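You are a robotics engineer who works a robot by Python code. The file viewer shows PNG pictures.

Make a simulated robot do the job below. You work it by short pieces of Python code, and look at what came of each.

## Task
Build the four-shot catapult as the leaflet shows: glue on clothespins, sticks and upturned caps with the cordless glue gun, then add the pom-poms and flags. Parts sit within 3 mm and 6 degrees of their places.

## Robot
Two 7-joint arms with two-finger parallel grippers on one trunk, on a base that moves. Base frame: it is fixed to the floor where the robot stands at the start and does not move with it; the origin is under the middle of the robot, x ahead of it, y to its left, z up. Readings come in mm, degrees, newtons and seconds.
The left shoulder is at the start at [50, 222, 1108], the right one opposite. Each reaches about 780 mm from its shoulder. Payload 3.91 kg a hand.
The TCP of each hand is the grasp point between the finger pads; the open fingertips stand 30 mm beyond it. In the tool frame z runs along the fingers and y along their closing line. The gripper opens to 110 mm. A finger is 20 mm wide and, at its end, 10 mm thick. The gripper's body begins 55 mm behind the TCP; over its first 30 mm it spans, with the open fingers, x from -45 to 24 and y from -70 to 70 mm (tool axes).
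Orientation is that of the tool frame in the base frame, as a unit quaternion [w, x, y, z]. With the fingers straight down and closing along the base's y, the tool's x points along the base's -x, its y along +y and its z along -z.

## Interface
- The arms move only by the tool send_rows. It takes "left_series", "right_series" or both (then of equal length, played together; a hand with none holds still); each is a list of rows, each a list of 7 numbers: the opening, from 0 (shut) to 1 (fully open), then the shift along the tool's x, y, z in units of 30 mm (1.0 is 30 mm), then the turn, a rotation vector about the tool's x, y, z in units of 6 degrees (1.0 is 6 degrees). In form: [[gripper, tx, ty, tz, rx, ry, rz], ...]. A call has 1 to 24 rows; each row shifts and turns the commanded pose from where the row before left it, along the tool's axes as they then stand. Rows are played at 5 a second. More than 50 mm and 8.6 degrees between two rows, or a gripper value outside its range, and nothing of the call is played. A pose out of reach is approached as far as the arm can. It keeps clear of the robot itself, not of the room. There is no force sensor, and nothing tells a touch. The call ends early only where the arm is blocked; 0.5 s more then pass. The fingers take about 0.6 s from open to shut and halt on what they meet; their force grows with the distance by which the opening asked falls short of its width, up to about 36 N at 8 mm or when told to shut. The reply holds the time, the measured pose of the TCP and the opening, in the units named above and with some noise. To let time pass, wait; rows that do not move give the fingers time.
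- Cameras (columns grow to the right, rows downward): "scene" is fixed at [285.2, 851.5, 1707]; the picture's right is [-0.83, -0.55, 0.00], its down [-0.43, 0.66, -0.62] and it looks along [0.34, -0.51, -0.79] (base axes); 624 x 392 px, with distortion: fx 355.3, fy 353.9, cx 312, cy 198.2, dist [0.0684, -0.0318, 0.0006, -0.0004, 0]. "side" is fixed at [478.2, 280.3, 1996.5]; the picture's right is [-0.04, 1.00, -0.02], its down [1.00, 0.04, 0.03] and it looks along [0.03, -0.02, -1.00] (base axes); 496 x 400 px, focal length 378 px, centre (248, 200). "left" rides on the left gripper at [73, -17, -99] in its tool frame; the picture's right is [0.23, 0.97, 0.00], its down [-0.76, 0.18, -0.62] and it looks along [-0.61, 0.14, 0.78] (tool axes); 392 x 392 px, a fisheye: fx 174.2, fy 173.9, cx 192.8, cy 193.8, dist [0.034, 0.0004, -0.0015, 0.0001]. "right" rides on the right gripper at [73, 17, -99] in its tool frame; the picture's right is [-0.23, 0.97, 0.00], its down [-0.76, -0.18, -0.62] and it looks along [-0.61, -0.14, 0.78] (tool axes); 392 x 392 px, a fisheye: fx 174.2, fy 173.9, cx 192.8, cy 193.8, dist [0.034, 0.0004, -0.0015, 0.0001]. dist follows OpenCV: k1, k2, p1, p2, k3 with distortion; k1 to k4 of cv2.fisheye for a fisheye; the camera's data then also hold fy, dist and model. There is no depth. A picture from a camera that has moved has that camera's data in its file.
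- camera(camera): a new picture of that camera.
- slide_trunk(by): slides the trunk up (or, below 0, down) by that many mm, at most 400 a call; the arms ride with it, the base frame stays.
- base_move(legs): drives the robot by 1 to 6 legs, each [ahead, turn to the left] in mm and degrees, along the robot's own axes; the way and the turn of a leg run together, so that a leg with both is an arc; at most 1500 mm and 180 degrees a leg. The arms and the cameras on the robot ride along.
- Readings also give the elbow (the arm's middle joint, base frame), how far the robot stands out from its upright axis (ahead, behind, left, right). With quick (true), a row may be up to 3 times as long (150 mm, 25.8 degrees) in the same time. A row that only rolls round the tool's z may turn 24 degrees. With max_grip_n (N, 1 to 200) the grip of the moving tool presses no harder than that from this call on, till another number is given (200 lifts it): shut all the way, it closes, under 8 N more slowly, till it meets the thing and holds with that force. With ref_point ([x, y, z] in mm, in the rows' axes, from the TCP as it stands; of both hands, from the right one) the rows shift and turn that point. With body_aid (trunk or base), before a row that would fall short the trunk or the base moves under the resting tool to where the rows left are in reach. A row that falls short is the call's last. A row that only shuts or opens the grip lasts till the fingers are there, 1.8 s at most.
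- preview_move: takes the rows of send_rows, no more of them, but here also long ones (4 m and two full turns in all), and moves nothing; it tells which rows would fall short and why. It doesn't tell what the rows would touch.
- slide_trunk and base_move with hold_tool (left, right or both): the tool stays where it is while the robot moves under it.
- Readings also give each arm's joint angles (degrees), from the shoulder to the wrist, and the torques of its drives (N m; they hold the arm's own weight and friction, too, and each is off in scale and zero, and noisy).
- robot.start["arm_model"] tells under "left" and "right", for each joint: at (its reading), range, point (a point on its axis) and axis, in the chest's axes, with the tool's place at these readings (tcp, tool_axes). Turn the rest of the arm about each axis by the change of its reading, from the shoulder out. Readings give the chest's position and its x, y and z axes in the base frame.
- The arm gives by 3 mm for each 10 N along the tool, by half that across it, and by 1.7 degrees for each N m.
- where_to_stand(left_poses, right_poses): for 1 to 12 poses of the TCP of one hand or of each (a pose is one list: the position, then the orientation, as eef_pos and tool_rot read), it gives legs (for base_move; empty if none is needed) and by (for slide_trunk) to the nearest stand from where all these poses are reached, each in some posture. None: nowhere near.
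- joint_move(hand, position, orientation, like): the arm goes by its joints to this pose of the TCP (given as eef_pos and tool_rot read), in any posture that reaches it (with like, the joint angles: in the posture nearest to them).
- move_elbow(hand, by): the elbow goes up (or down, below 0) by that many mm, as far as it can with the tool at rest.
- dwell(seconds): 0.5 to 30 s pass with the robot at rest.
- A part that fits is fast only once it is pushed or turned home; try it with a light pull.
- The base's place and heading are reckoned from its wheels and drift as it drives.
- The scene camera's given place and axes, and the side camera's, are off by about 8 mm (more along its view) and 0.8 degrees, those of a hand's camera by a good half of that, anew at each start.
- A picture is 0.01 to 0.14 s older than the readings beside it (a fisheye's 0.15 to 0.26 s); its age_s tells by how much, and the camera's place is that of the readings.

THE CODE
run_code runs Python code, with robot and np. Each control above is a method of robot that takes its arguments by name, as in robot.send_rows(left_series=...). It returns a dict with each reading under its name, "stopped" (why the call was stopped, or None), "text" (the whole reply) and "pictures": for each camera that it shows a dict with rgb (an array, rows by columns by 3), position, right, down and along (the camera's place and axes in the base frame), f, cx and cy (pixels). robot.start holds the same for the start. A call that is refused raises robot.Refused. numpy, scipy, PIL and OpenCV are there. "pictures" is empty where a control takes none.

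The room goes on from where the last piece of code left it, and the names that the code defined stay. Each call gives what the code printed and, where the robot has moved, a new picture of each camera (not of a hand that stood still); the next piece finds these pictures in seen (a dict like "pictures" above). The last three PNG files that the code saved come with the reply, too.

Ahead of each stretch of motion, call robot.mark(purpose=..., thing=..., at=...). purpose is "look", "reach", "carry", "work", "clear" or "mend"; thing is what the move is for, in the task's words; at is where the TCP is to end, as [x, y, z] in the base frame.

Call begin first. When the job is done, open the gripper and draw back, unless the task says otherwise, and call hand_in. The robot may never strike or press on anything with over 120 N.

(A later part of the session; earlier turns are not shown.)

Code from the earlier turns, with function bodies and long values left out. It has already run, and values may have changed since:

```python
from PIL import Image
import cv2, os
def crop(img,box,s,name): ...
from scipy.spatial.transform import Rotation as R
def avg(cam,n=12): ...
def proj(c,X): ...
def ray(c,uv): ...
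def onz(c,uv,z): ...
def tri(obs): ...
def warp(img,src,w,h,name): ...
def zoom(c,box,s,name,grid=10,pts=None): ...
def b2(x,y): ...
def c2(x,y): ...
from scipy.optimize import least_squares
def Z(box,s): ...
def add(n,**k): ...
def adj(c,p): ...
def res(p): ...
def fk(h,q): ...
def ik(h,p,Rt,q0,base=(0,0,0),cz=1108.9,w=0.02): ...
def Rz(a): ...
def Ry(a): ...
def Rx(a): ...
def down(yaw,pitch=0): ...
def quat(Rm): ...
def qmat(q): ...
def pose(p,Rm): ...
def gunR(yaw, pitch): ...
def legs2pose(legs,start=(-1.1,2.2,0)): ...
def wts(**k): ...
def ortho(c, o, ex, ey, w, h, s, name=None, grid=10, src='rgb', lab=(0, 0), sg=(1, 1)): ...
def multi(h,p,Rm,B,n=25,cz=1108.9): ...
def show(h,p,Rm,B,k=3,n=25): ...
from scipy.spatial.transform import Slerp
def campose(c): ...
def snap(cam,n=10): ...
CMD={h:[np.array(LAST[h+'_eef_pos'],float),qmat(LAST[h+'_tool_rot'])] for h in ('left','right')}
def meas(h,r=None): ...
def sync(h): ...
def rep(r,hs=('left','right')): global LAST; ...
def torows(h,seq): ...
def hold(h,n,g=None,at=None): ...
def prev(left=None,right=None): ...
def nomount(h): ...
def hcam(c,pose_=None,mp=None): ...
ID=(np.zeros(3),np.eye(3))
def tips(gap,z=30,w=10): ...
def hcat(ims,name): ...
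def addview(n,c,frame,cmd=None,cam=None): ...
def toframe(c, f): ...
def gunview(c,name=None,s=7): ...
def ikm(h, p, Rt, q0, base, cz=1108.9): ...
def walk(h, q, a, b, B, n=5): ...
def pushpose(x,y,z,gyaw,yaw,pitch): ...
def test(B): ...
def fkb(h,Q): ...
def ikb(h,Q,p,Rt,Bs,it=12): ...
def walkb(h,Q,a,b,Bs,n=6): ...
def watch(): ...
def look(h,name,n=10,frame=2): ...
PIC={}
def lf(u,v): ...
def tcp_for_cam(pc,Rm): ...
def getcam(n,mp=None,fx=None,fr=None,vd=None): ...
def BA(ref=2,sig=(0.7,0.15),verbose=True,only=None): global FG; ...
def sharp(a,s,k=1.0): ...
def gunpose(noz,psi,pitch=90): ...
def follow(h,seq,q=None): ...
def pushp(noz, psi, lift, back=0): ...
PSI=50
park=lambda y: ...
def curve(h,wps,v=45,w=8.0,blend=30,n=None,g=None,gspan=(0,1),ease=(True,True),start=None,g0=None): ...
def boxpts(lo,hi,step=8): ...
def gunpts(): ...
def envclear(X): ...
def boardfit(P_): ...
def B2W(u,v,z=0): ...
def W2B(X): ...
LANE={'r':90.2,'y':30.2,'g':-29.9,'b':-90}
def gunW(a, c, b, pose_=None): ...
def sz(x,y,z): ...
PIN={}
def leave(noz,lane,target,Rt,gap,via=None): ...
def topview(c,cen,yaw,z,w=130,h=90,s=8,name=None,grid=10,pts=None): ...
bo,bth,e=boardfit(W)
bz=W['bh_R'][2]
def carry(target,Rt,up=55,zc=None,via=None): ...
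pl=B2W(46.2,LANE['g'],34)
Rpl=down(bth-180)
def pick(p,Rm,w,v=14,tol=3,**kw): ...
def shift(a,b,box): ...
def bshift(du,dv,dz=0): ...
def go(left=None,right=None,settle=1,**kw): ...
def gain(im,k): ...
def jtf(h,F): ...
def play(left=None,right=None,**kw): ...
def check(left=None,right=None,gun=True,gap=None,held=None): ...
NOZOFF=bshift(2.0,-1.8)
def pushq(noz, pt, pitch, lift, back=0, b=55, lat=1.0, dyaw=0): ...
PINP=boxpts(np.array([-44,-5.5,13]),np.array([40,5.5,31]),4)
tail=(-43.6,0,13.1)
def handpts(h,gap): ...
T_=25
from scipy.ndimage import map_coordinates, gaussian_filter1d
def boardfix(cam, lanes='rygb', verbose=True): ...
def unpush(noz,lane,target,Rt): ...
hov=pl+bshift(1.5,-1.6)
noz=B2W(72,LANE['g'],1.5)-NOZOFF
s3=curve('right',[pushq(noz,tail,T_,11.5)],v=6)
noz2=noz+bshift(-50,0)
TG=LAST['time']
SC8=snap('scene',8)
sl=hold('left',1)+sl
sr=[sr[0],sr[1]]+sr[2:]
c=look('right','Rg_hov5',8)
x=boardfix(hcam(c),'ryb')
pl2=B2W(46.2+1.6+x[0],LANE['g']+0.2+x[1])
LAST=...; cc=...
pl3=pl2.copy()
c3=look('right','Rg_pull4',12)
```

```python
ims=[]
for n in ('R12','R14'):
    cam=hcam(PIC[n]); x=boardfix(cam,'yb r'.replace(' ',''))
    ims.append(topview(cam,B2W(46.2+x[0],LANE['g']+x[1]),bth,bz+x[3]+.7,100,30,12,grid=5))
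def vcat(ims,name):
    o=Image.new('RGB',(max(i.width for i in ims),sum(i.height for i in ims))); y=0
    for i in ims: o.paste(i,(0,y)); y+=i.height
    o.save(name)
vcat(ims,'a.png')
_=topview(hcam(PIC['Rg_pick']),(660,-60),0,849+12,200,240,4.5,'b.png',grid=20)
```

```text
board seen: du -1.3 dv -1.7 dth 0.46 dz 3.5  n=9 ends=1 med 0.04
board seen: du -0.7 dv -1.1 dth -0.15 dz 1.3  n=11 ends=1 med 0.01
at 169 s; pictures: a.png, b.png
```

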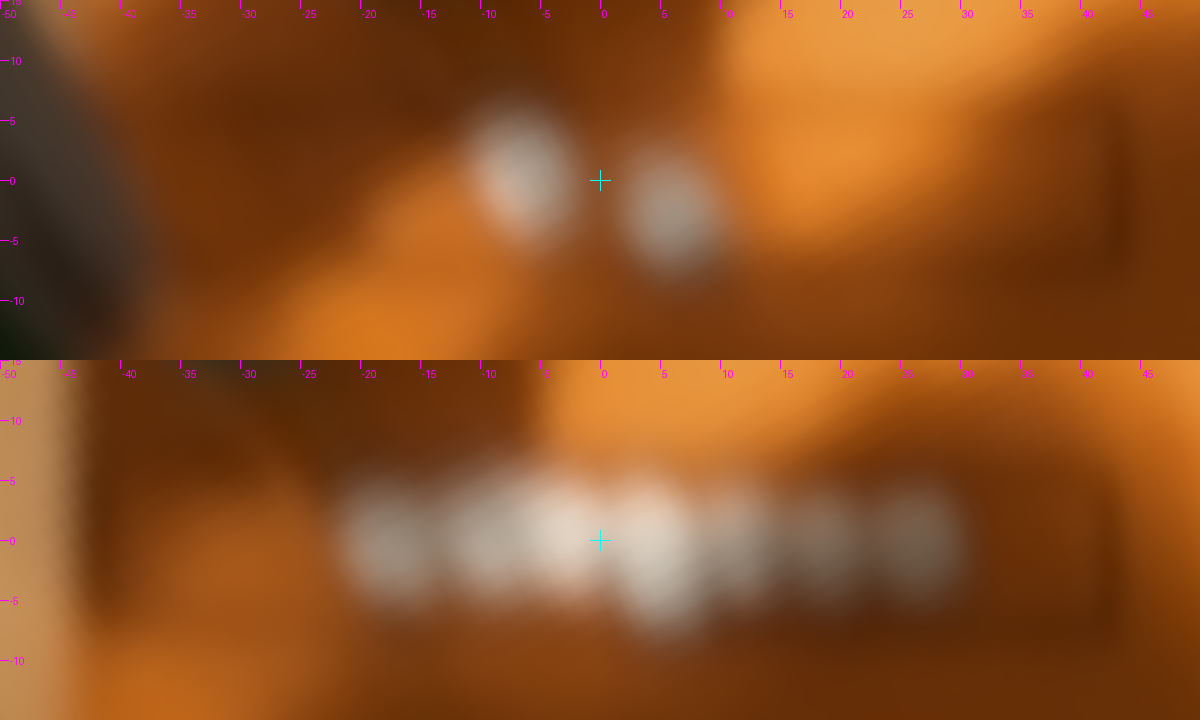

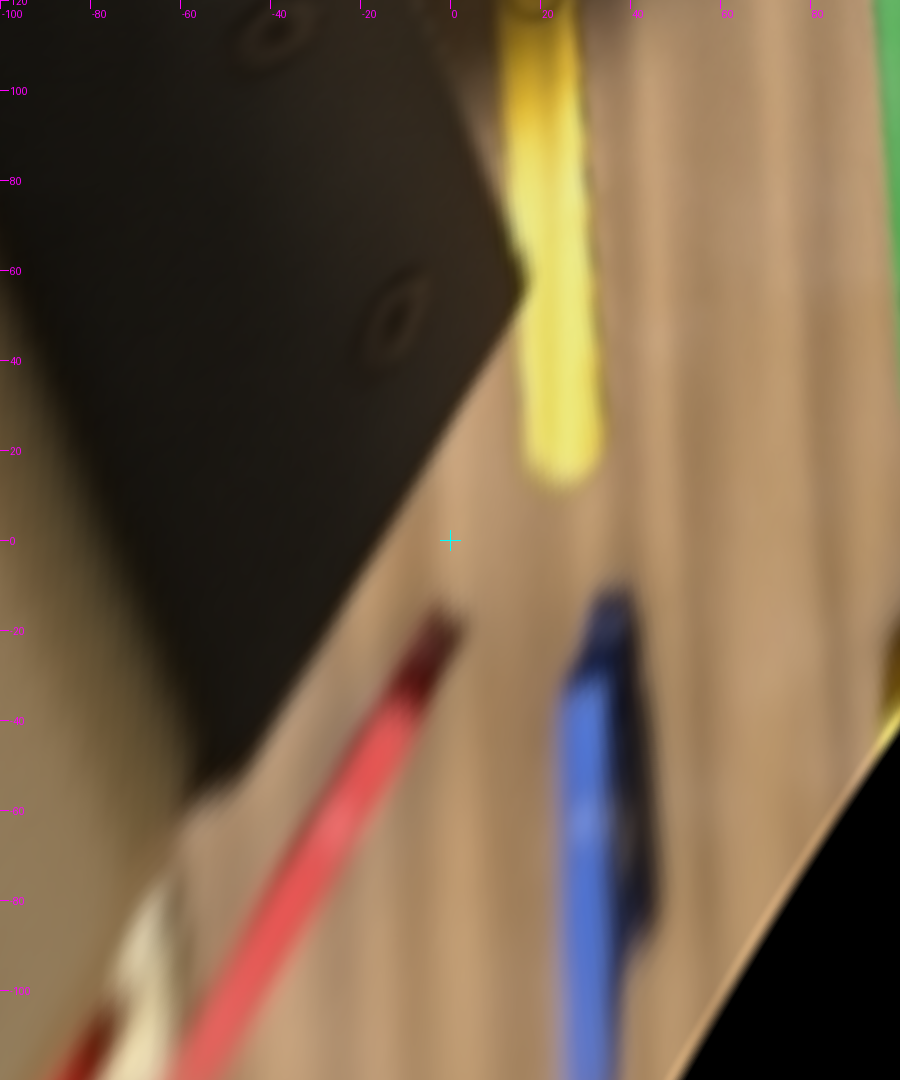

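```python
SDc=getcam('side'); ZT=849.0
for k,(a,b) in {'r':((599,559),(436,452)),'y':((838,585),(722,428)),'b':((612,650),(412,652))}.items():
    A,B_=sz(*a,847.6+10.7),sz(*b,847.6+17.7); d=A-B_; PIN[k]=[(A+B_)[:2]/2+d[:2]/np.linalg.norm(d[:2])*1.0,np.degrees(np.arctan2(d[1],d[0]))]; print(k,PIN[k])
OBST={'pin g':((4,LANE['g']-7.5,0),(88,LANE['g']+4.5,18))}
_env0=envclear
def envclear(X):
    d=_env0(X); Xb=W2B(X)
    for n,(lo,hi) in OBST.items(): d[n]=np.linalg.norm(np.maximum(0,np.maximum(np.array(lo)-Xb,Xb-np.array(hi))),axis=1).min()
    return d
def letgo(zn,gap=26):
    p=CMD['right'][0].copy(); p[2]=zn
    go(right=curve('right',[(p,None)],v=2.5,ease=False)); play(right=hold('right',1,gap/110))
def fetch(pk,Rk,gap,zc=945,via=None,vend=16):
    p=CMD['right'][0]
    return curve('right',[(np.r_[p[:2],max(zc,p[2]+35)],None)]+(via or [])+[(np.r_[pk[:2],max(zc,pk[2]+45)],Rk),(pk+[0,0,25],None),(pk,None)],v=[22]+[48]*(1+len(via or []))+[28,vend],w=8.4,blend=22,g=gap/110,gspan=(.25,.6))
def grab(w,tol=2,**kw):
    e=meas('right')[0][2]-CMD['right'][0][2]
    if e>4.5: raise RuntimeError('hand stopped high')
    play(right=hold('right',1,0),**kw)
    if abs(LAST['right_finger_gap']-w)>tol: raise RuntimeError('gap not as expected')
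def to_trigger(noz,pt,pitch,zc=955,via=None,**kw):
    p=CMD['right'][0]; pre=pushq(noz,pt,pitch,-6,30,**kw)
    sr=curve('right',[(np.r_[p[:2],zc],None)]+(via or [])+[(pre[0]-30*Rz(PSI)[:,1]+[0,0,14],pre[1]),pre,pushq(noz,pt,pitch,-6,**kw)],v=[25]+[48]*(1+len(via or []))+[22,13],w=8.4,blend=18)
    sl=curve('left',[gunpose(noz+[-60,35,70],PSI),gunpose(noz+[0,0,40],PSI),gunpose(noz,PSI)],v=[30,24,12])
    k=len(sr)-len(sl)-3
    if k>0: sl=hold('left',k)+sl
    return sl,sr
def inhand(c,z,w=110,h=26,s=10,x0=0): return ortho(hcam(c,ID),(x0-w/2,-h/2,z),(1,0,0),(0,1,0),w,h,s,None,grid=5,src='f32',lab=(x0-w/2,-h/2))
def auto(im,top=230):
    a=np.array(im).astype(float); return Image.fromarray(np.clip(255*(a/255)**0.6,0,255).astype(np.uint8))
tail=(-41.6,0,14.2)
def pin_fetch(k,zn):
    global noz
    robot.mark(purpose='clear',thing='glued part',at=[float(a) for a in CMD['right'][0]+[0,0,40]]); letgo(zn)
    name={'r':'red','y':'yellow','b':'blue'}[k]+' clothespin'
    pk=np.r_[PIN[k][0],881.5]; Rk=down(PIN[k][1]-180)
    robot.mark(purpose='reach',thing=name,at=[float(a) for a in pk])
    s=fetch(pk,Rk,28); check(None,s); play(right=s); grab(9.1)
    noz=B2W(72,LANE[k],1.5)-NOZOFF
    sl,sr=to_trigger(noz,tail,T_); check(sl,sr,gap=9,held=PINP)
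    robot.mark(purpose='carry',thing=name+' to the glue gun trigger',at=[float(a) for a in sr[-1][0]])
    go(left=sl,right=sr)
    c=look('right','P'+k,10); cl=look('left','PL'+k,4)
    hcat([auto(inhand(c,19.9)),zoom(cl,(95,85,175,155),3.7,None)],'a.png')
# dry run of the reach and the clearances
pk=np.r_[PIN['r'][0],881.5]; s=fetch(pk,down(PIN['r'][1]-180),28); _=prev(right=s)
_sv=[CMD['right'][0].copy(),CMD['right'][1].copy()]; CMD['right']=[s[-1][0],s[-1][1]]
sl,sr=to_trigger(B2W(72,LANE['r'],1.5)-NOZOFF,tail,T_); check(sl,sr,gap=9,held=PINP); CMD['right']=_sv
_=prev(left=hold('left',len(s))+sl,right=s+sr)
```

```text
r [array([ 628.98861868, -131.49615432]), np.float64(58.70557062298582)]
y [array([622.30518097, -17.61415955]), np.float64(38.308242312617395)]
b [array([ 691.90384325, -130.70546661]), np.float64(93.52688222637289)]
every row is in reach
23 rows {'l below': (3, 19), 'l pin g': (30, 19), 'r leaflet': (64, 11), 'r below': (18, 0), 'r pin g': (19, 20), 'hands': (9, 22, array([-47.,  26., -60.]))}
every row is in reach
at 169 s; pictures: scene, side
```

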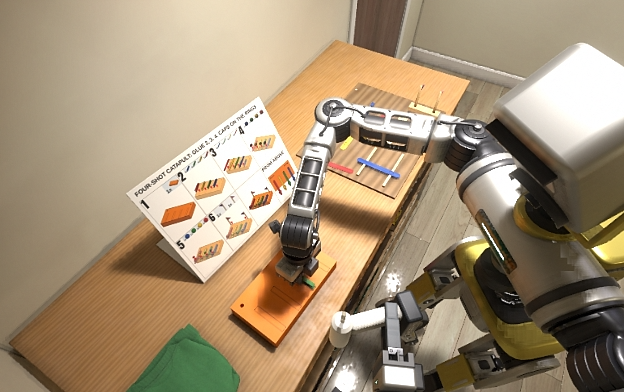

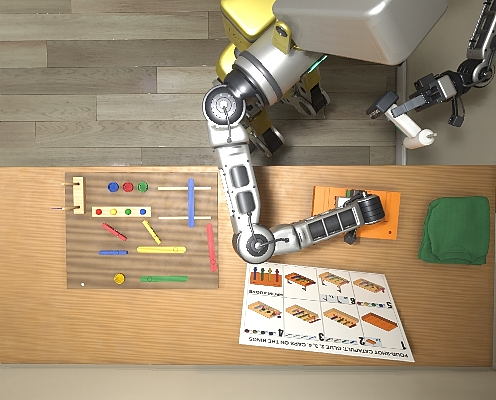

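```python
pin_fetch('r',908.3)
```

```text
t=169.3
 right p=[498.7 558.7 909. ] err=[-0.5 -0.3  0.7] rot=[ 0.2  0.1 -0.1] gap=9.1 q=[  88   34 -101  100  -94   78  113]
  tq [19.6  0.2  7.6  0.6]
t=170.1
 right p=[498.2 558.6 909.8] err=[-1.  -0.4  1.5] rot=[ 0.2  0.1 -0.1] gap=26.4 q=[  88   34 -101  100  -94   78  114]
  tq [16.5  0.   6.   1.2]
21 rows {'r below': (6, 20), 'r pin g': (7, 0)}
t=174.8
 right p=[ 627.6 -133.   883.3] err=[-1.4 -1.5  1.8] rot=[ 0.2  0.3 -0. ] gap=27.3 q=[ 100  130 -108   76  -94   78  -65]
  tq [-6.4 -2.2  6.5  1.4]
t=175.3
 right p=[ 627.6 -132.9  883.3] err=[-1.4 -1.4  1.8] rot=[ 0.2  0.3 -0. ] gap=8.8 q=[ 100  130 -108   76  -94   78  -65]
  tq [-6.2 -3.   6.2  1.1]
23 rows {'l below': (3, 19), 'l pin g': (30, 19), 'r leaflet': (64, 11), 'r below': (18, 0), 'r pin g': (19, 20), 'hands': (9, 22, array([-47.,  26., -60.]))}
t=180.2
 left p=[459.8 627.7 986.6] err=[-0.3  0.8 -1. ] rot=[-0.1 -0.2 -0. ] gap=31.6 q=[  82   21 -113   69   18   62  -32]
 right p=[522.3 611.  942.1] err=[ 0.6 -0.3  2.4] rot=[0.1 0.  0.2] gap=8.8 q=[  90   37 -100   87  -70   63  129]
  tq [17.8  0.6  7.2  0.5]
at 180 s; pictures: scene, right, left, side, a.png
```

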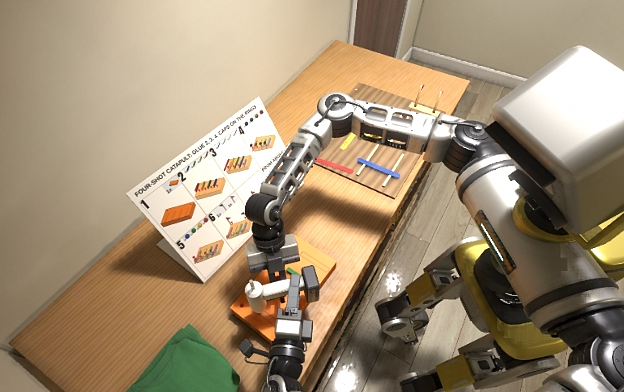

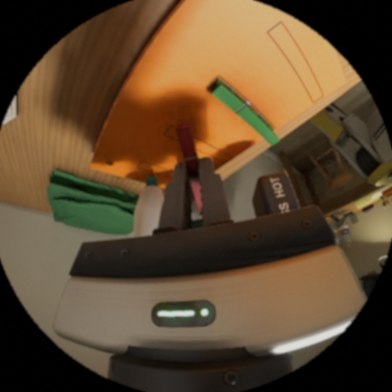

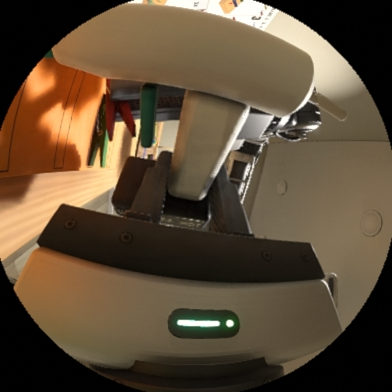

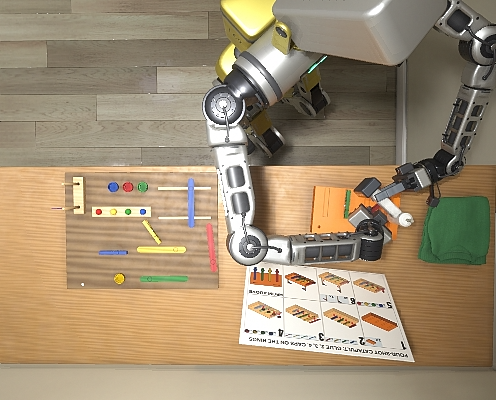

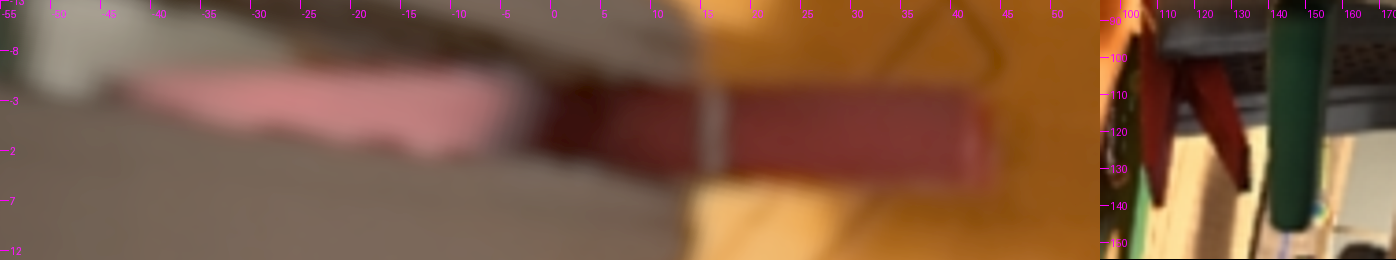

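```python
def bead(noz,noz2,pt,pitch,lift,v=5.5,mid=None,**kw):
    s3=curve('right',[pushq(noz,pt,pitch,lift,**kw)],v=6)
    way=(mid or [])+[noz2]
    sl=hold('left',len(s3)+1)+curve('left',[gunpose(n_,PSI) for n_ in way],v=v,blend=0)
    sr=s3+hold('right',1,at=s3[-1][:2])+curve('right',[pushq(n_,pt,pitch,lift,**kw) for n_ in way],v=v,start=s3[-1],blend=0)
    return sl,sr
def unpush(noz,lane,target,Rt,drop=12):
    p,Rm=CMD['right']; lat=Rz(PSI)[:,1]
    sr=curve('right',[(p-4*lat+[0,0,-drop],None),(p-26*lat+[0,0,-drop+2],None)],v=[9,12],blend=4,ease=(True,False))
    sl=hold('left',2)+curve('left',[gunpose(noz+[-12,14,28],PSI),gunpose(noz+[-80,60,70],PSI),park(lane)],v=[18,40,40])
    Rm2=Slerp([0,1],R.from_matrix([Rm,Rt]))(.45).as_matrix(); mid=(sr[-1][0]+target)/2+[15,-10,0]; mid[2]=max(sr[-1][0][2],target[2]+20)+3
    sr+=curve('right',[(mid,Rm2),(target+[0,0,16],Rt),(target,None)],v=[16,22,12],w=8.3,start=sr[-1],ease=(False,True),blend=12)
    return sl,sr
XB=np.array([0.1,-1.7,0.25,-0.3])
def press_test(name,lanes,zc_guess,secs=12,pull=1.6,fix=None):
    fix=fix or (lambda c:boardfix(hcam(c),lanes))
    robot.mark(purpose='work',thing=name+': press on the glue',at=[float(a) for a in CMD['right'][0]])
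    global LAST
    LAST=robot.dwell(seconds=secs); c1=look('right','pressed',8); x1=fix(c1); t1=np.array(LAST['right_joint torques'])
    zc=CMD['right'][0][2]-(x1[3]-XB[3]); print('contact at',round(zc,1),'guess',zc_guess)
    if abs(zc-zc_guess)>2.5: raise RuntimeError('contact height unexpected')
    p=CMD['right'][0].copy(); p[2]=zc+pull
    robot.mark(purpose='work',thing=name+': check the bond with a light pull',at=[float(a) for a in p])
    go(right=curve('right',[(p,None)],v=2.3,ease=False),settle=2)
    c2_=look('right','pulled',8); x2=fix(c2_)
    rise=(p[2]-x2[3])-(c1['cmd'][0][2]-x1[3]); print('hand rose from the board by %.2f mm'%rise,'-> HOLDS' if rise<0.6 else '-> LOOSE?')
    return zc,c1,c2_
def pin_place(k,cen,lift,lanes,zb=32.5):
    global noz,TG,ZC
    name={'r':'red','y':'yellow','b':'blue'}[k]+' clothespin'; noz2=noz+bshift(-50,0)
    sl,sr=bead(noz,noz2,tail,T_,lift)
    robot.mark(purpose='work',thing='glue gun: bead of glue for the '+name,at=[float(a) for a in sr[-1][0]])
    go(left=sl,right=sr); TG=LAST['time']; cb=look('right','B'+k,6)
    im0=topview(hcam(cb),B2W(46.2+XB[0],LANE[k]+XB[1]),bth,bz+.7,110,26,5,grid=0); a=np.array(im0)[45:85,130:420].astype(float); white=(a[...,2]/(a[...,0]+1)>0.55).mean(); print('white share',round(white,2))
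    if white<0.3: im0.save('a.png'); raise RuntimeError('no bead seen')
    zg=bz-0.3+zb; hov=B2W(46.2-cen+XB[0],LANE[k]+XB[1]); hov[2]=zg+9; Rp_=down(bth+XB[2]-180)
    sl,sr=unpush(noz2,B2W(0,LANE[k])[1],hov,Rp_); check(sl,sr,gap=9,held=PINP)
    robot.mark(purpose='carry',thing=name,at=[float(a) for a in hov-[0,0,9]])
    go(left=sl,right=sr,settle=2)
    c=look('right','H'+k,8); x=boardfix(hcam(c),lanes)
    if x is None or np.abs(x[:2]-XB[:2]).max()>2.5: raise RuntimeError('board not where expected')
    p=B2W(46.2-cen+x[0],LANE[k]-0.2+x[1]); p[2]=zg-4.7
    go(right=curve('right',[(p+[0,0,7],None),(p,None)],v=[4,3],blend=2)); print('glue age',LAST['time']-TG)
    ZC,c1,c2_=press_test(name,lanes,zg)
    x=boardfix(hcam(c2_),lanes,False)
    vcat([im0,auto(topview(hcam(c2_),B2W(46.2+x[0],LANE[k]+x[1]),bth+x[2],bz+x[3]+11.5,110,26,9,grid=5))],'a.png')
pin_place('r',0.5,10,'yb')
```

```text
t=183.7
 left p=[410.1 628.7 988.2] err=[-0.   0.9  0.6] rot=[ 0.  -0.3 -0.2] gap=31.6 q=[  82   31 -114   82   16   58  -34]
 right p=[470.4 611.4 956.2] err=[-1.3 -0.8  0.5] rot=[-0.2 -0.2  0.1] gap=8.8 q=[  93   36 -101   96  -73   61  140]
  tq [21.1  1.   9.2  0.5]
white share 0.43
12 rows {'l below': (3, 0), 'l wall': (49, 11), 'l pin g': (44, 0), 'r below': (12, 11), 'r pin g': (13, 3), 'hands': (13, 0, array([-44.,  -2.,  13.]))}
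t=186.6
 left p=[ 260.1  736.8 1097.6] err=[-1.7  0.5 -0.9] rot=[-0.1 -0.3 -0.1] gap=31.6 q=[ 101   61 -119   93   10   77  -20]
 right p=[498.6 677.4 920.4] err=[-0.5 -1.3  1.6] rot=[-0.  -0.1 -0. ] gap=8.8 q=[  92   11 -106   67  -82   76  102]
  tq [19.7 -0.2  5.9 -0.5]
board seen: du 1.2 dv -0.8 dth 0.22 dz 0.2  n=16 ends=2 med 0.09
t=188.1
 right p=[498.8 678.5 911.4] err=[-1.5 -0.9  6.3] rot=[ 0.1 -0.1 -0. ] gap=8.8 q=[  91   10 -106   66  -82   76  101]
  tq [14.5  0.3  3.  -0.7]
glue age 4.400000000000006
board seen: du 1.3 dv -1.7 dth 0.33 dz -5.8  n=14 ends=1 med 0.02
contact at 910.6 guess 909.7831953442123
t=201.4
 right p=[499.2 678.4 911.6] err=[-1.1 -1.  -0.6] rot=[ 0.1  0.1 -0.2] gap=8.8 q=[  91   10 -106   66  -82   76  101]
  tq [23.2  0.9  7.  -0.3]
board seen: du 1.3 dv -1.7 dth 0.24 dz 1.0  n=16 ends=2 med 0.02
hand rose from the board by 0.31 mm -> HOLDS
at 201 s; pictures: scene, right, left, side, a.png
```

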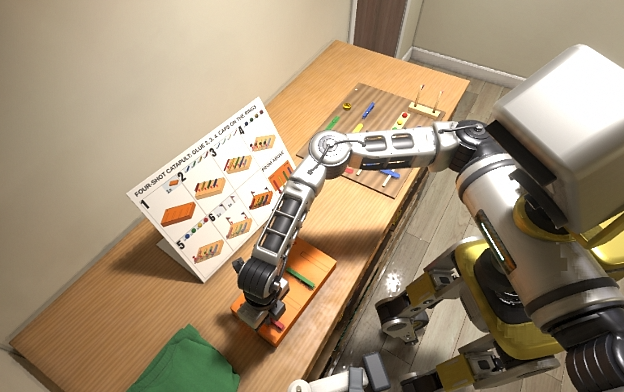

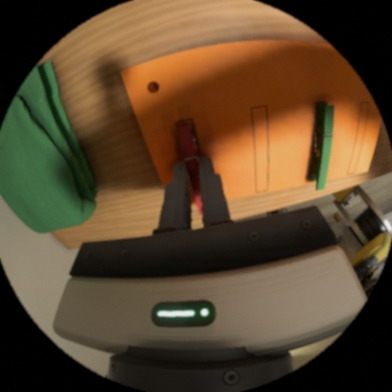

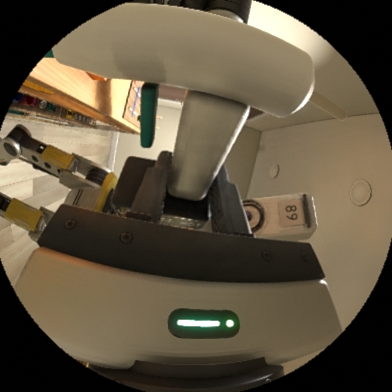

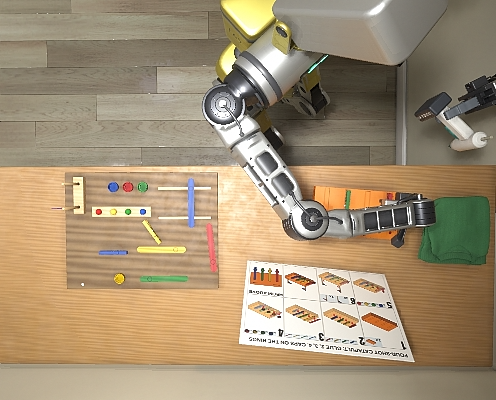

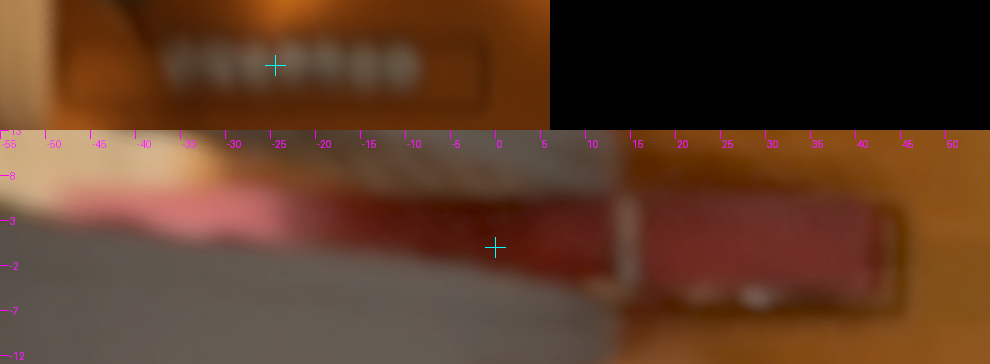

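```python
OBST['pin r']=((4,LANE['r']-7.5,0),(88,LANE['r']+4.5,18))
pin_fetch('y',ZC+0.1)
```

```text
t=201.9
 right p=[499.3 678.6 911.4] err=[-1.  -0.8  0.7] rot=[ 0.1  0.1 -0.2] gap=8.8 q=[  91   10 -106   66  -82   76  101]
  tq [20.9  0.2  6.2  0.5]
t=202.5
 right p=[499.1 677.8 914.2] err=[-1.2 -1.6  3.5] rot=[ 0.1  0.1 -0.2] gap=26.0 q=[  91   10 -106   66  -82   76  102]
  tq [20.5  0.7  5.6 -0.4]
21 rows {'l wall': (49, 20), 'r below': (6, 20), 'r pin g': (20, 4), 'r pin r': (6, 0)}
t=207.1
 right p=[620.5 -18.8 883.4] err=[-1.8 -1.2  1.9] rot=[ 0.2  0.2 -0.4] gap=26.8 q=[ 106  133 -110  100 -102   84  -22]
  tq [-3.4 -4.4  6.3  1.7]
t=208.1
 right p=[620.6 -18.6 883.4] err=[-1.7 -1.   1.9] rot=[ 0.2  0.2 -0.4] gap=9.1 q=[ 106  133 -110  100 -102   84  -22]
  tq [-4.1 -4.3  6.6  2.1]
19 rows {'l below': (3, 15), 'l wall': (49, 0), 'l pin g': (33, 18), 'l pin r': (32, 15), 'r leaflet': (68, 9), 'r below': (18, 0), 'r pin g': (6, 18), 'r pin r': (90, 18), 'hands': (9, 18, array([-47.,  26., -60.]))}
t=212.5
 left p=[458.4 567.  986.8] err=[-0.8  0.1 -0.8] rot=[-0.1 -0.3 -0.1] gap=31.6 q=[  79   21 -110   79   18   50  -34]
 right p=[520.4 551.2 942.6] err=[-0.3 -0.2  2.9] rot=[-0.3 -0.1 -0.1] gap=9.1 q=[  98   47 -112  100  -67   56  129]
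  tq [15.8 -0.3  6.4  0.1]
at 213 s; pictures: scene, right, left, side, a.png
```

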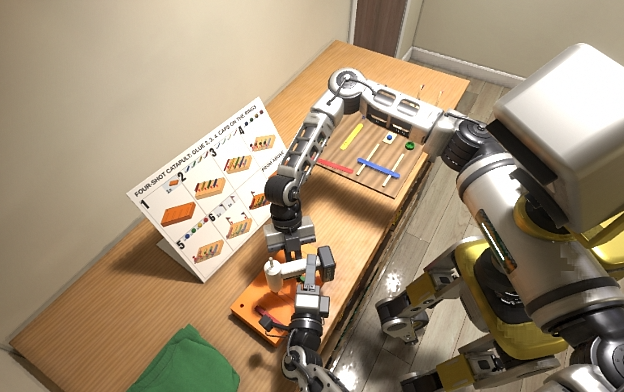

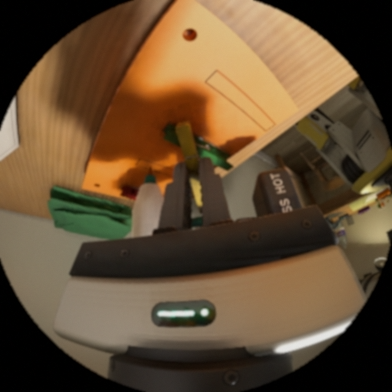

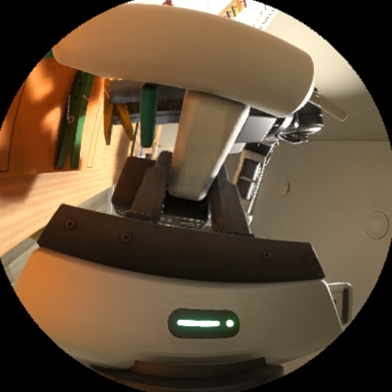

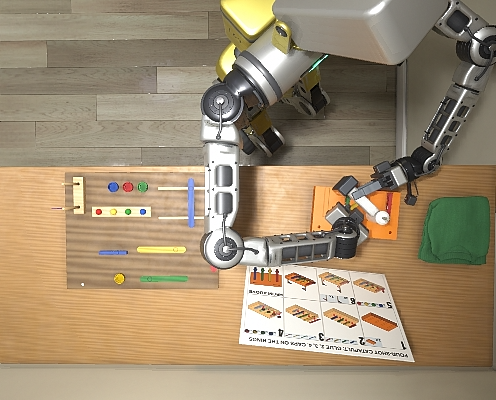

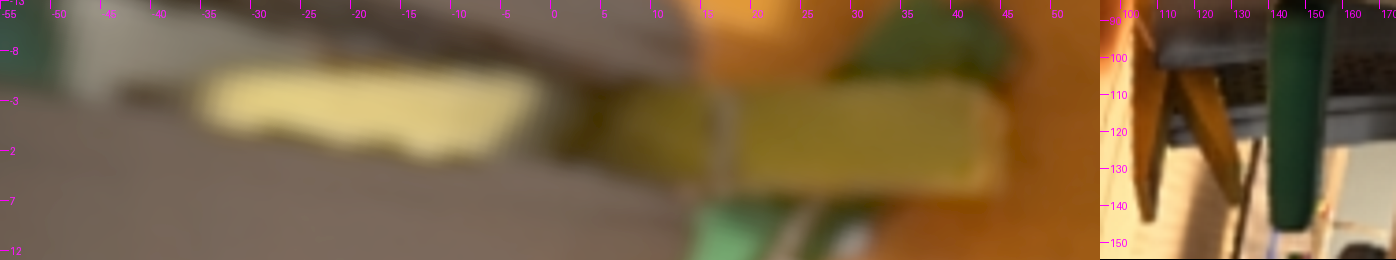

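```python
def dry(k,cen,lift):
    noz2=noz+bshift(-50,0); sl,sr=bead(noz,noz2,tail,T_,lift); check(sl,sr,gap=9,held=PINP)
    sv={h:[CMD[h][0].copy(),CMD[h][1].copy()] for h in CMD}; CMD['left']=list(sl[-1][:2]); CMD['right']=list(sr[-1][:2])
    hov=B2W(46.2-cen,LANE[k]-1.7); hov[2]=919; a,b=unpush(noz2,B2W(0,LANE[k])[1],hov,Rpl); CMD.update(sv)
    X=[(np.vstack([handpts('right',9),PINP])@Rm.T+p) for p,Rm,g in b]
    return min(min(v for n,v in envclear(x).items() if n.startswith('pin')) for x in X)
d=dry('y',1.5,11); print(d); assert d>5
pin_place('y',1.5,11,'b',zb=33)
```

```text
16 rows {'l below': (3, 0), 'l pin g': (33, 4), 'l pin r': (32, 0), 'r below': (22, 0), 'r pin g': (8, 0), 'r pin r': (92, 0), 'hands': (8, 3, array([-44.,  -2.,  13.]))}
12.244865988124012
t=216.0
 left p=[408.5 568.4 988.2] err=[-0.7  0.6  0.6] rot=[ 0.  -0.5 -0.2] gap=31.6 q=[  80   30 -112   92   18   47  -38]
 right p=[469.6 551.2 959.4] err=[-1.1 -1.   2.7] rot=[-0.5 -0.3 -0.2] gap=9.1 q=[ 102   45 -112  109  -71   55  141]
  tq [18.7  0.7  8.9 -0.2]
white share 0.39
12 rows {'l below': (3, 0), 'l pin g': (39, 1), 'l pin r': (32, 2), 'r below': (12, 11), 'r pin g': (12, 5), 'r pin r': (38, 11), 'hands': (12, 0, array([-44.,  -2.,  13.]))}
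t=218.9
 left p=[ 261.8  677.4 1096.4] err=[ 0.   1.1 -2.1] rot=[-0.2 -0.3 -0.1] gap=31.6 q=[ 104   63 -121  107   10   66  -22]
 right p=[496.7 617.7 921.4] err=[-0.4 -1.1  2.1] rot=[-0.1  0.2 -0.2] gap=9.1 q=[ 100   20 -115   86  -78   70  108]
  tq [19.   1.2  6.  -0.6]
board seen: du 1.8 dv 0.2 dth 0.14 dz -0.3  n=6 ends=1 med 0.01
t=220.4
 right p=[499.  620.6 912.8] err=[0.1 0.1 7.2] rot=[-0.1  0.1 -0.2] gap=9.1 q=[  99   20 -115   84  -79   69  107]
  tq [14.5 -0.9  3.9  0.6]
glue age 4.400000000000006
board seen: du 0.4 dv 0.2 dth 0.27 dz -4.9  n=7 ends=1 med 0.02
contact at 910.2 guess 910.2831953442123
t=233.5
 right p=[498.7 620.4 913. ] err=[-0.2 -0.1  1.2] rot=[-0.1  0.2 -0.1] gap=9.1 q=[  99   20 -115   85  -79   69  107]
  tq [20.9  1.7  7.5 -1.5]
board seen: du 0.5 dv -0.4 dth 0.19 dz 0.1  n=6 ends=1 med 0.01
hand rose from the board by 1.21 mm -> LOOSE?
at 234 s; pictures: scene, right, left, side, a.png
```

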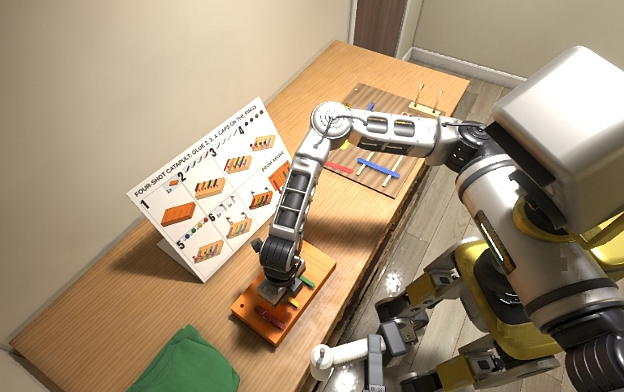

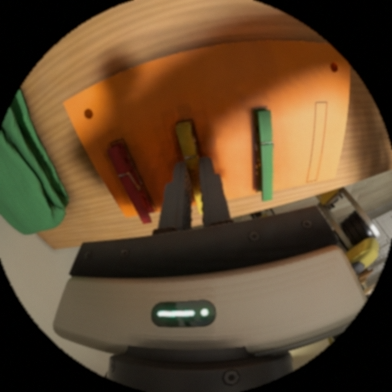

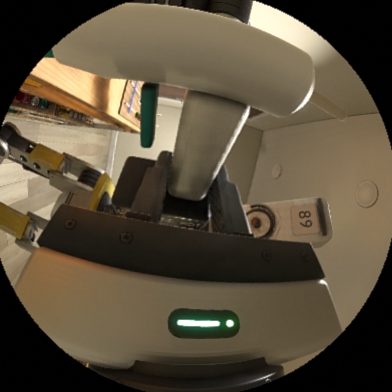

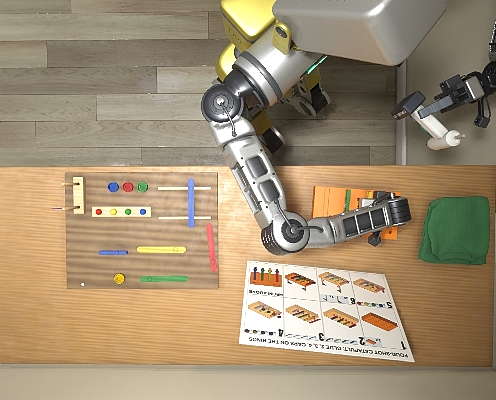

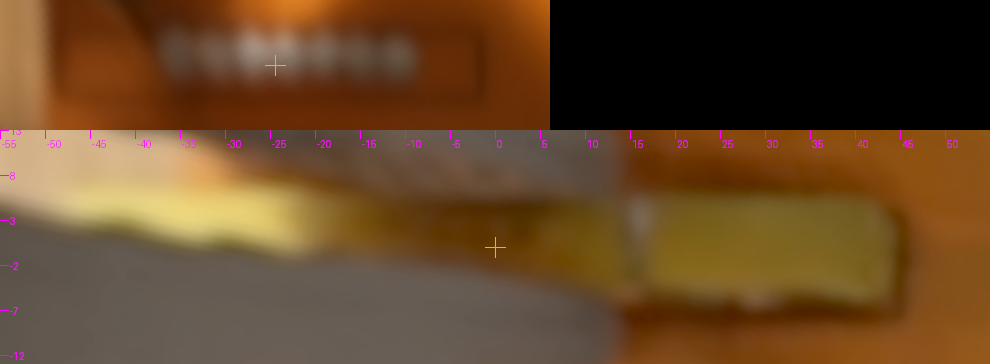

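```python
def boardfix(cam,lanes='',verbose=True,x0=None):
    img=cam['f32']; L=np.log(img[...,0]+img[...,1]+20); LC=np.log(img+12)
    orange=(img[...,0]>1.15*img[...,1])&(img[...,1]>1.25*img[...,2])&(img[...,0]>55)
    orange=cv2.erode(orange.astype(np.uint8),np.ones((3,3),np.uint8)).astype(np.float32)
    warm=cv2.erode(((img[...,0]>1.08*img[...,1])&(img[...,0]>1.45*img[...,2])&(img[...,0]>35)).astype(np.uint8),np.ones((3,3),np.uint8)).astype(np.float32)
    segs=[]; cb=W2B(cam['position'])[0]
    for k in lanes:
        for s_ in (-1,1):
            for u in np.arange(14,84,10): segs.append(((u,LANE[k]+s_*6.3),(1,0),(0,1),5,'line'))
        segs.append(((89,LANE[k]),(0,1),(1,0),3.5,'line'))
    for v in np.arange(-115,116,15): segs.append(((140,v),(0,1),(1,0),5,'edge'))
    for s_ in (-1,1):
        if s_*cb[1]<120:
            for u in np.arange(20,135,14): segs.append(((u,s_*125),(1,0),(0,1),5,'edge'))
    t=np.arange(-5,5.01,.1); x=np.array([0.5,-1.2,0.25,0.]) if x0 is None else np.array(x0,float)
    def rowf(p,n): return np.array([n[0],n[1],np.radians(1)*(n[1]*(p[0]-46)-n[0]*p[1]),n@(p-cb[:2])/cb[2]])
    def uvof(Q): return proj(cam,np.c_[Q.reshape(-1,2)@Rz(bth)[:2,:2].T+bo,np.full(Q.size//2,bz)])
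    def smp(I,uv,o=3): return map_coordinates(I,[uv[:,1],uv[:,0]],order=o,prefilter=False)
    for it in range(3):
        A=[];b=[];w=[]; nh=0
        for p,d,n,hl,kind in segs:
            p=np.array(p,float); d=np.array(d,float); n=np.array(n,float); row=rowf(p,n); o=row@x
            tt=t if it==0 else t[np.abs(t)<=3.5]
            uv=uvof(p+np.linspace(-hl,hl,9)[:,None,None]*d+(tt+o)[None,:,None]*n)
            if np.hypot(*(uv-[192.8,193.8]).T).max()>190 or smp(orange if kind=='line' else warm,uv,1).min()<.9: continue
            if kind=='line': r2=gaussian_filter1d(smp(L,uv).reshape(9,-1).mean(0),6,order=2,mode='nearest')*100; th=.012
            else: r2=np.sqrt(sum((gaussian_filter1d(smp(LC[...,j],uv).reshape(9,-1).mean(0),4,order=1,mode='nearest')*10)**2 for j in range(3))); th=.06
            r2[:8]=r2[-8:]=0; i=r2.argmax()
            if r2[i]<th or i<=8 or i>=len(tt)-9: continue
            A.append(row); b.append(tt[i]+o); w.append(.25 if kind=='line' else .45)
        for hv in (-105,105):
            p=np.array([120.,hv]); rows=[rowf(p,np.array(n,float)) for n in ((1,0),(0,1))]; o=np.array([r_@x for r_ in rows])
            g=np.arange(-10,10.01,.25); uv=uvof(np.stack(np.meshgrid(g,g,indexing='ij'),-1)+p+o)
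            if np.hypot(*(uv-[192.8,193.8]).T).max()>192 or smp(warm,uv,1).mean()<.8: continue
            I=smp(LC[...,1],uv).reshape(len(g),-1); rr=np.hypot(*np.meshgrid(g,g,indexing='ij')); gx,gy=np.gradient(cv2.GaussianBlur(I,(0,0),1.5))
            GX,GY=np.meshgrid(g,g,indexing='ij'); ring=np.exp(-(rr-3.9)**2/.5); sc_=cv2.filter2D(gx,-1,(ring*GX/np.maximum(rr,1e-3))[20:-20,20:-20])+cv2.filter2D(gy,-1,(ring*GY/np.maximum(rr,1e-3))[20:-20,20:-20])
            sc_[rr>5.5]=0; i,j=np.unravel_index(sc_.argmax(),sc_.shape)
            if sc_[i,j]<2: continue
            nh+=1
            for r_,val in zip(rows,(g[i]+o[0],g[j]+o[1])): A.append(r_); b.append(val); w.append(.2)
        if len(b)<6: print('boardfix: too few',len(b)); return None
        A=np.array(A); b=np.array(b); w=np.array(w)
        x=least_squares(lambda x:np.r_[(A@x-b)/w,x/[4,4,1,5]],x,loss='cauchy',f_scale=1.5).x
    sd_=np.sqrt(np.diag(np.linalg.inv((A/w[:,None]).T@(A/w[:,None])+1e-3*np.eye(4))))
    if verbose: print('board seen: du %.1f dv %.1f dth %.2f dz %.1f  n=%d holes=%d med %.2f'%(*x,len(b),nh,np.median(np.abs(A@x-b))),sd_.round(2))
    return x
for n,l in (('Rg_hov4','ryb'),('Rg_hov4',''),('Rg_pull4','ryb'),('Rg_pull4',''),('Hr','yb'),('Hr',''),('Hy','b'),('pressed','b'),('pulled','b')): print(n,l,end=' '); x=boardfix(hcam(PIC[n]),l)
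print(W2B(CMD['right'][0]))
_=auto(topview(hcam(PIC['pulled']),B2W(46.2+x[0],LANE['y']+x[1]),bth+x[2],bz+x[3]+11.5,110,150,6,grid=5)).save('a.png')
```

```text
Rg_hov4 ryb board seen: du -0.5 dv -2.8 dth 0.23 dz -0.2  n=60 holes=2 med 0.10 [0.08 0.05 0.04 0.08]
Rg_hov4  board seen: du -0.3 dv -2.7 dth 0.21 dz -0.4  n=27 holes=2 med 0.09 [0.09 0.14 0.06 0.13]
Rg_pull4 ryb board seen: du 0.4 dv -1.8 dth 0.30 dz 1.7  n=58 holes=2 med 0.11 [0.08 0.05 0.04 0.08]
Rg_pull4  board seen: du 0.5 dv -1.7 dth 0.30 dz 1.2  n=25 holes=2 med 0.16 [0.09 0.14 0.06 0.14]
Hr yb board seen: du 0.8 dv -1.2 dth 0.03 dz -0.8  n=36 holes=1 med 0.10 [0.15 0.08 0.1  0.19]
Hr  board seen: du 0.8 dv -1.3 dth 0.11 dz -0.6  n=21 holes=1 med 0.09 [0.21 0.15 0.14 0.22]
Hy b board seen: du 1.9 dv -1.6 dth 0.67 dz -2.8  n=32 holes=1 med 0.33 [0.11 0.09 0.07 0.11]
pressed b board seen: du 0.2 dv 5.1 dth 0.50 dz -4.4  n=18 holes=1 med 0.22 [0.11 0.63 0.09 0.74]
pulled b board seen: du 0.3 dv -1.1 dth 0.35 dz -0.8  n=34 holes=1 med 0.17 [0.11 0.08 0.07 0.1 ]
[[46.51370736 30.24655495 34.20101004]]
at 234 s; pictures: a.png
```

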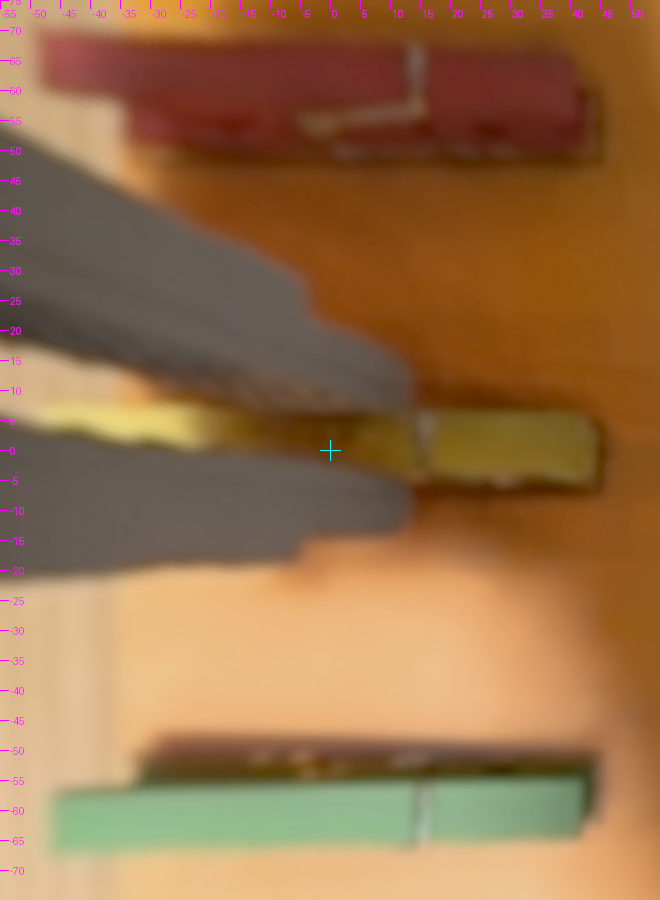

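```python
for n,z0 in (('Hy',-1.5),('pressed',-6.5),('pulled',-.5)):
    x=boardfix(hcam(PIC[n]),'b',x0=[.4,-1.2,.3,z0]); print('   hand over board',round(PIC[n]['cmd'][0][2]-x[3]-bz,2))
d=np.abs(cv2.GaussianBlur(PIC['pressed']['f32']-PIC['pulled']['f32'],(0,0),1)).sum(2); print(d[60:75,325:342].max(),d[105:122,80:97].max())
hcat([zoom(PIC[n],(305,55,350,120),6,None) for n in ('pressed','pulled')]+[zoom(PIC[n],(70,95,115,160),6,None) for n in ('pressed','pulled')],'a.png')
```

```text
board seen: du 1.9 dv -1.6 dth 0.64 dz -2.8  n=32 holes=1 med 0.32 [0.11 0.09 0.07 0.11]
   hand over board 44.53
board seen: du 0.2 dv -1.2 dth 0.31 dz -6.6  n=34 holes=1 med 0.19 [0.11 0.08 0.07 0.09]
   hand over board 34.62
board seen: du 0.3 dv -1.1 dth 0.35 dz -0.8  n=34 holes=1 med 0.18 [0.11 0.08 0.07 0.1 ]
   hand over board 34.99
10.5425 16.457727
at 234 s; pictures: a.png
```

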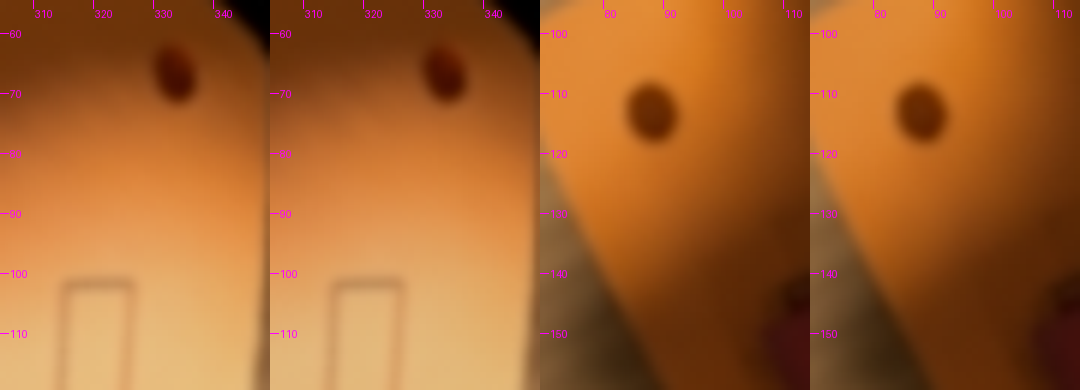

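```python
robot.mark(purpose='work',thing='yellow clothespin: check the bond with a light pull',at=[float(a) for a in CMD['right'][0]+[0,0,1.5]])
go(right=curve('right',[(CMD['right'][0]+[0,0,1.5],None)],v=1.5,ease=False),settle=2)
c=look('right','pulled2',8); x=boardfix(hcam(c),'b',x0=[.4,-1.2,.3,0]); print('hand over board',round(c['cmd'][0][2]-x[3]-bz,2))
```

```text
t=234.2
 right p=[499.  618.5 913.4] err=[ 0.1 -2.   0.1] rot=[ 0.1  0.5 -0.2] gap=9.1 q=[  99   20 -115   85  -79   69  107]
  tq [23.1  0.7  7.4 -0.9]
board seen: du 0.4 dv -1.2 dth 0.43 dz 0.5  n=34 holes=1 med 0.22 [0.11 0.08 0.07 0.1 ]
hand over board 35.22
at 234 s; pictures: scene, side
```

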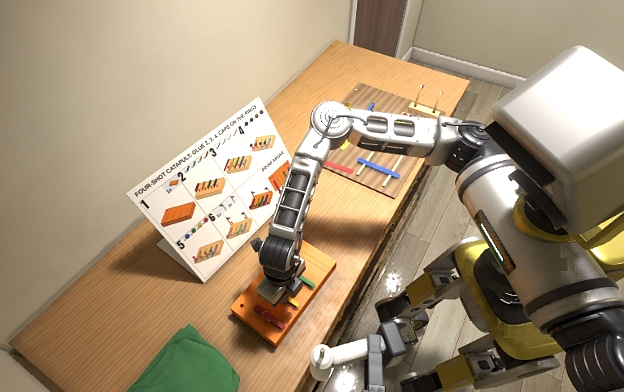

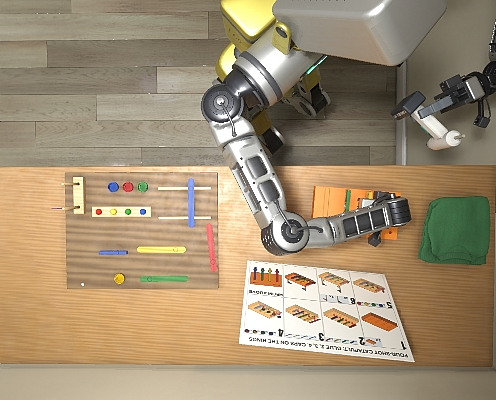

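```python
OBST['pin y']=((4,LANE['y']-6.5,0),(88,LANE['y']+5.5,18))
pin_fetch('b',910.8)
c=PIC['Pb']; x=boardfix(hcam(c),'')
```

```text
t=234.9
 right p=[498.  618.9 913. ] err=[-0.9 -1.6  2.2] rot=[ 0.   0.2 -0. ] gap=9.1 q=[  99   20 -115   85  -79   69  108]
  tq [21.7  0.1  6.7 -2. ]
t=235.5
 right p=[498.6 619.9 914.5] err=[-0.3 -0.6  3.7] rot=[ 0.   0.2 -0. ] gap=26.0 q=[  99   20 -115   85  -79   69  108]
  tq [18.8  0.6  6.  -1. ]
22 rows {'r leaflet': (90, 10), 'r below': (6, 21), 'r pin g': (20, 2), 'r pin r': (28, 0), 'r pin y': (6, 0)}
t=240.3
 right p=[ 689.5 -132.7  885.5] err=[-2.4 -2.   4. ] rot=[-0.2  0.3 -0.1] gap=27.1 q=[ 112  119 -112   60  -98   83 -104]
  tq [-2.5 -7.9  5.3  1.8]
t=240.9
 right p=[ 689.6 -132.6  885.6] err=[-2.3 -1.9  4.1] rot=[-0.3  0.2 -0.1] gap=9.3 q=[ 112  119 -112   60  -98   83 -104]
  tq [-2.6 -7.6  5.6  1.3]
24 rows {'l below': (3, 20), 'l pin g': (32, 20), 'l pin r': (82, 23), 'l pin y': (57, 20), 'r leaflet': (60, 15), 'r below': (18, 0), 'r pin g': (91, 23), 'hands': (9, 23, array([-47.,  26., -60.]))}
t=246.6
 left p=[456.9 448.4 987.5] err=[-0.3  1.6 -0.1] rot=[-0.2 -0.3 -0.1] gap=31.6 q=[  75   15 -107   92   21   30  -42]
 right p=[518.6 430.3 943.4] err=[-0.2 -0.9  3.7] rot=[-0.5  0.  -0.2] gap=9.3 q=[  97   72 -109  119  -74   62  126]
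  tq [10.6 -0.2  6.2  1.6]
board seen: du -3.3 dv -1.1 dth 0.47 dz -1.3  n=19 holes=2 med 0.32 [0.09 0.36 0.06 0.16]
at 247 s; pictures: scene, right, left, side, a.png
```

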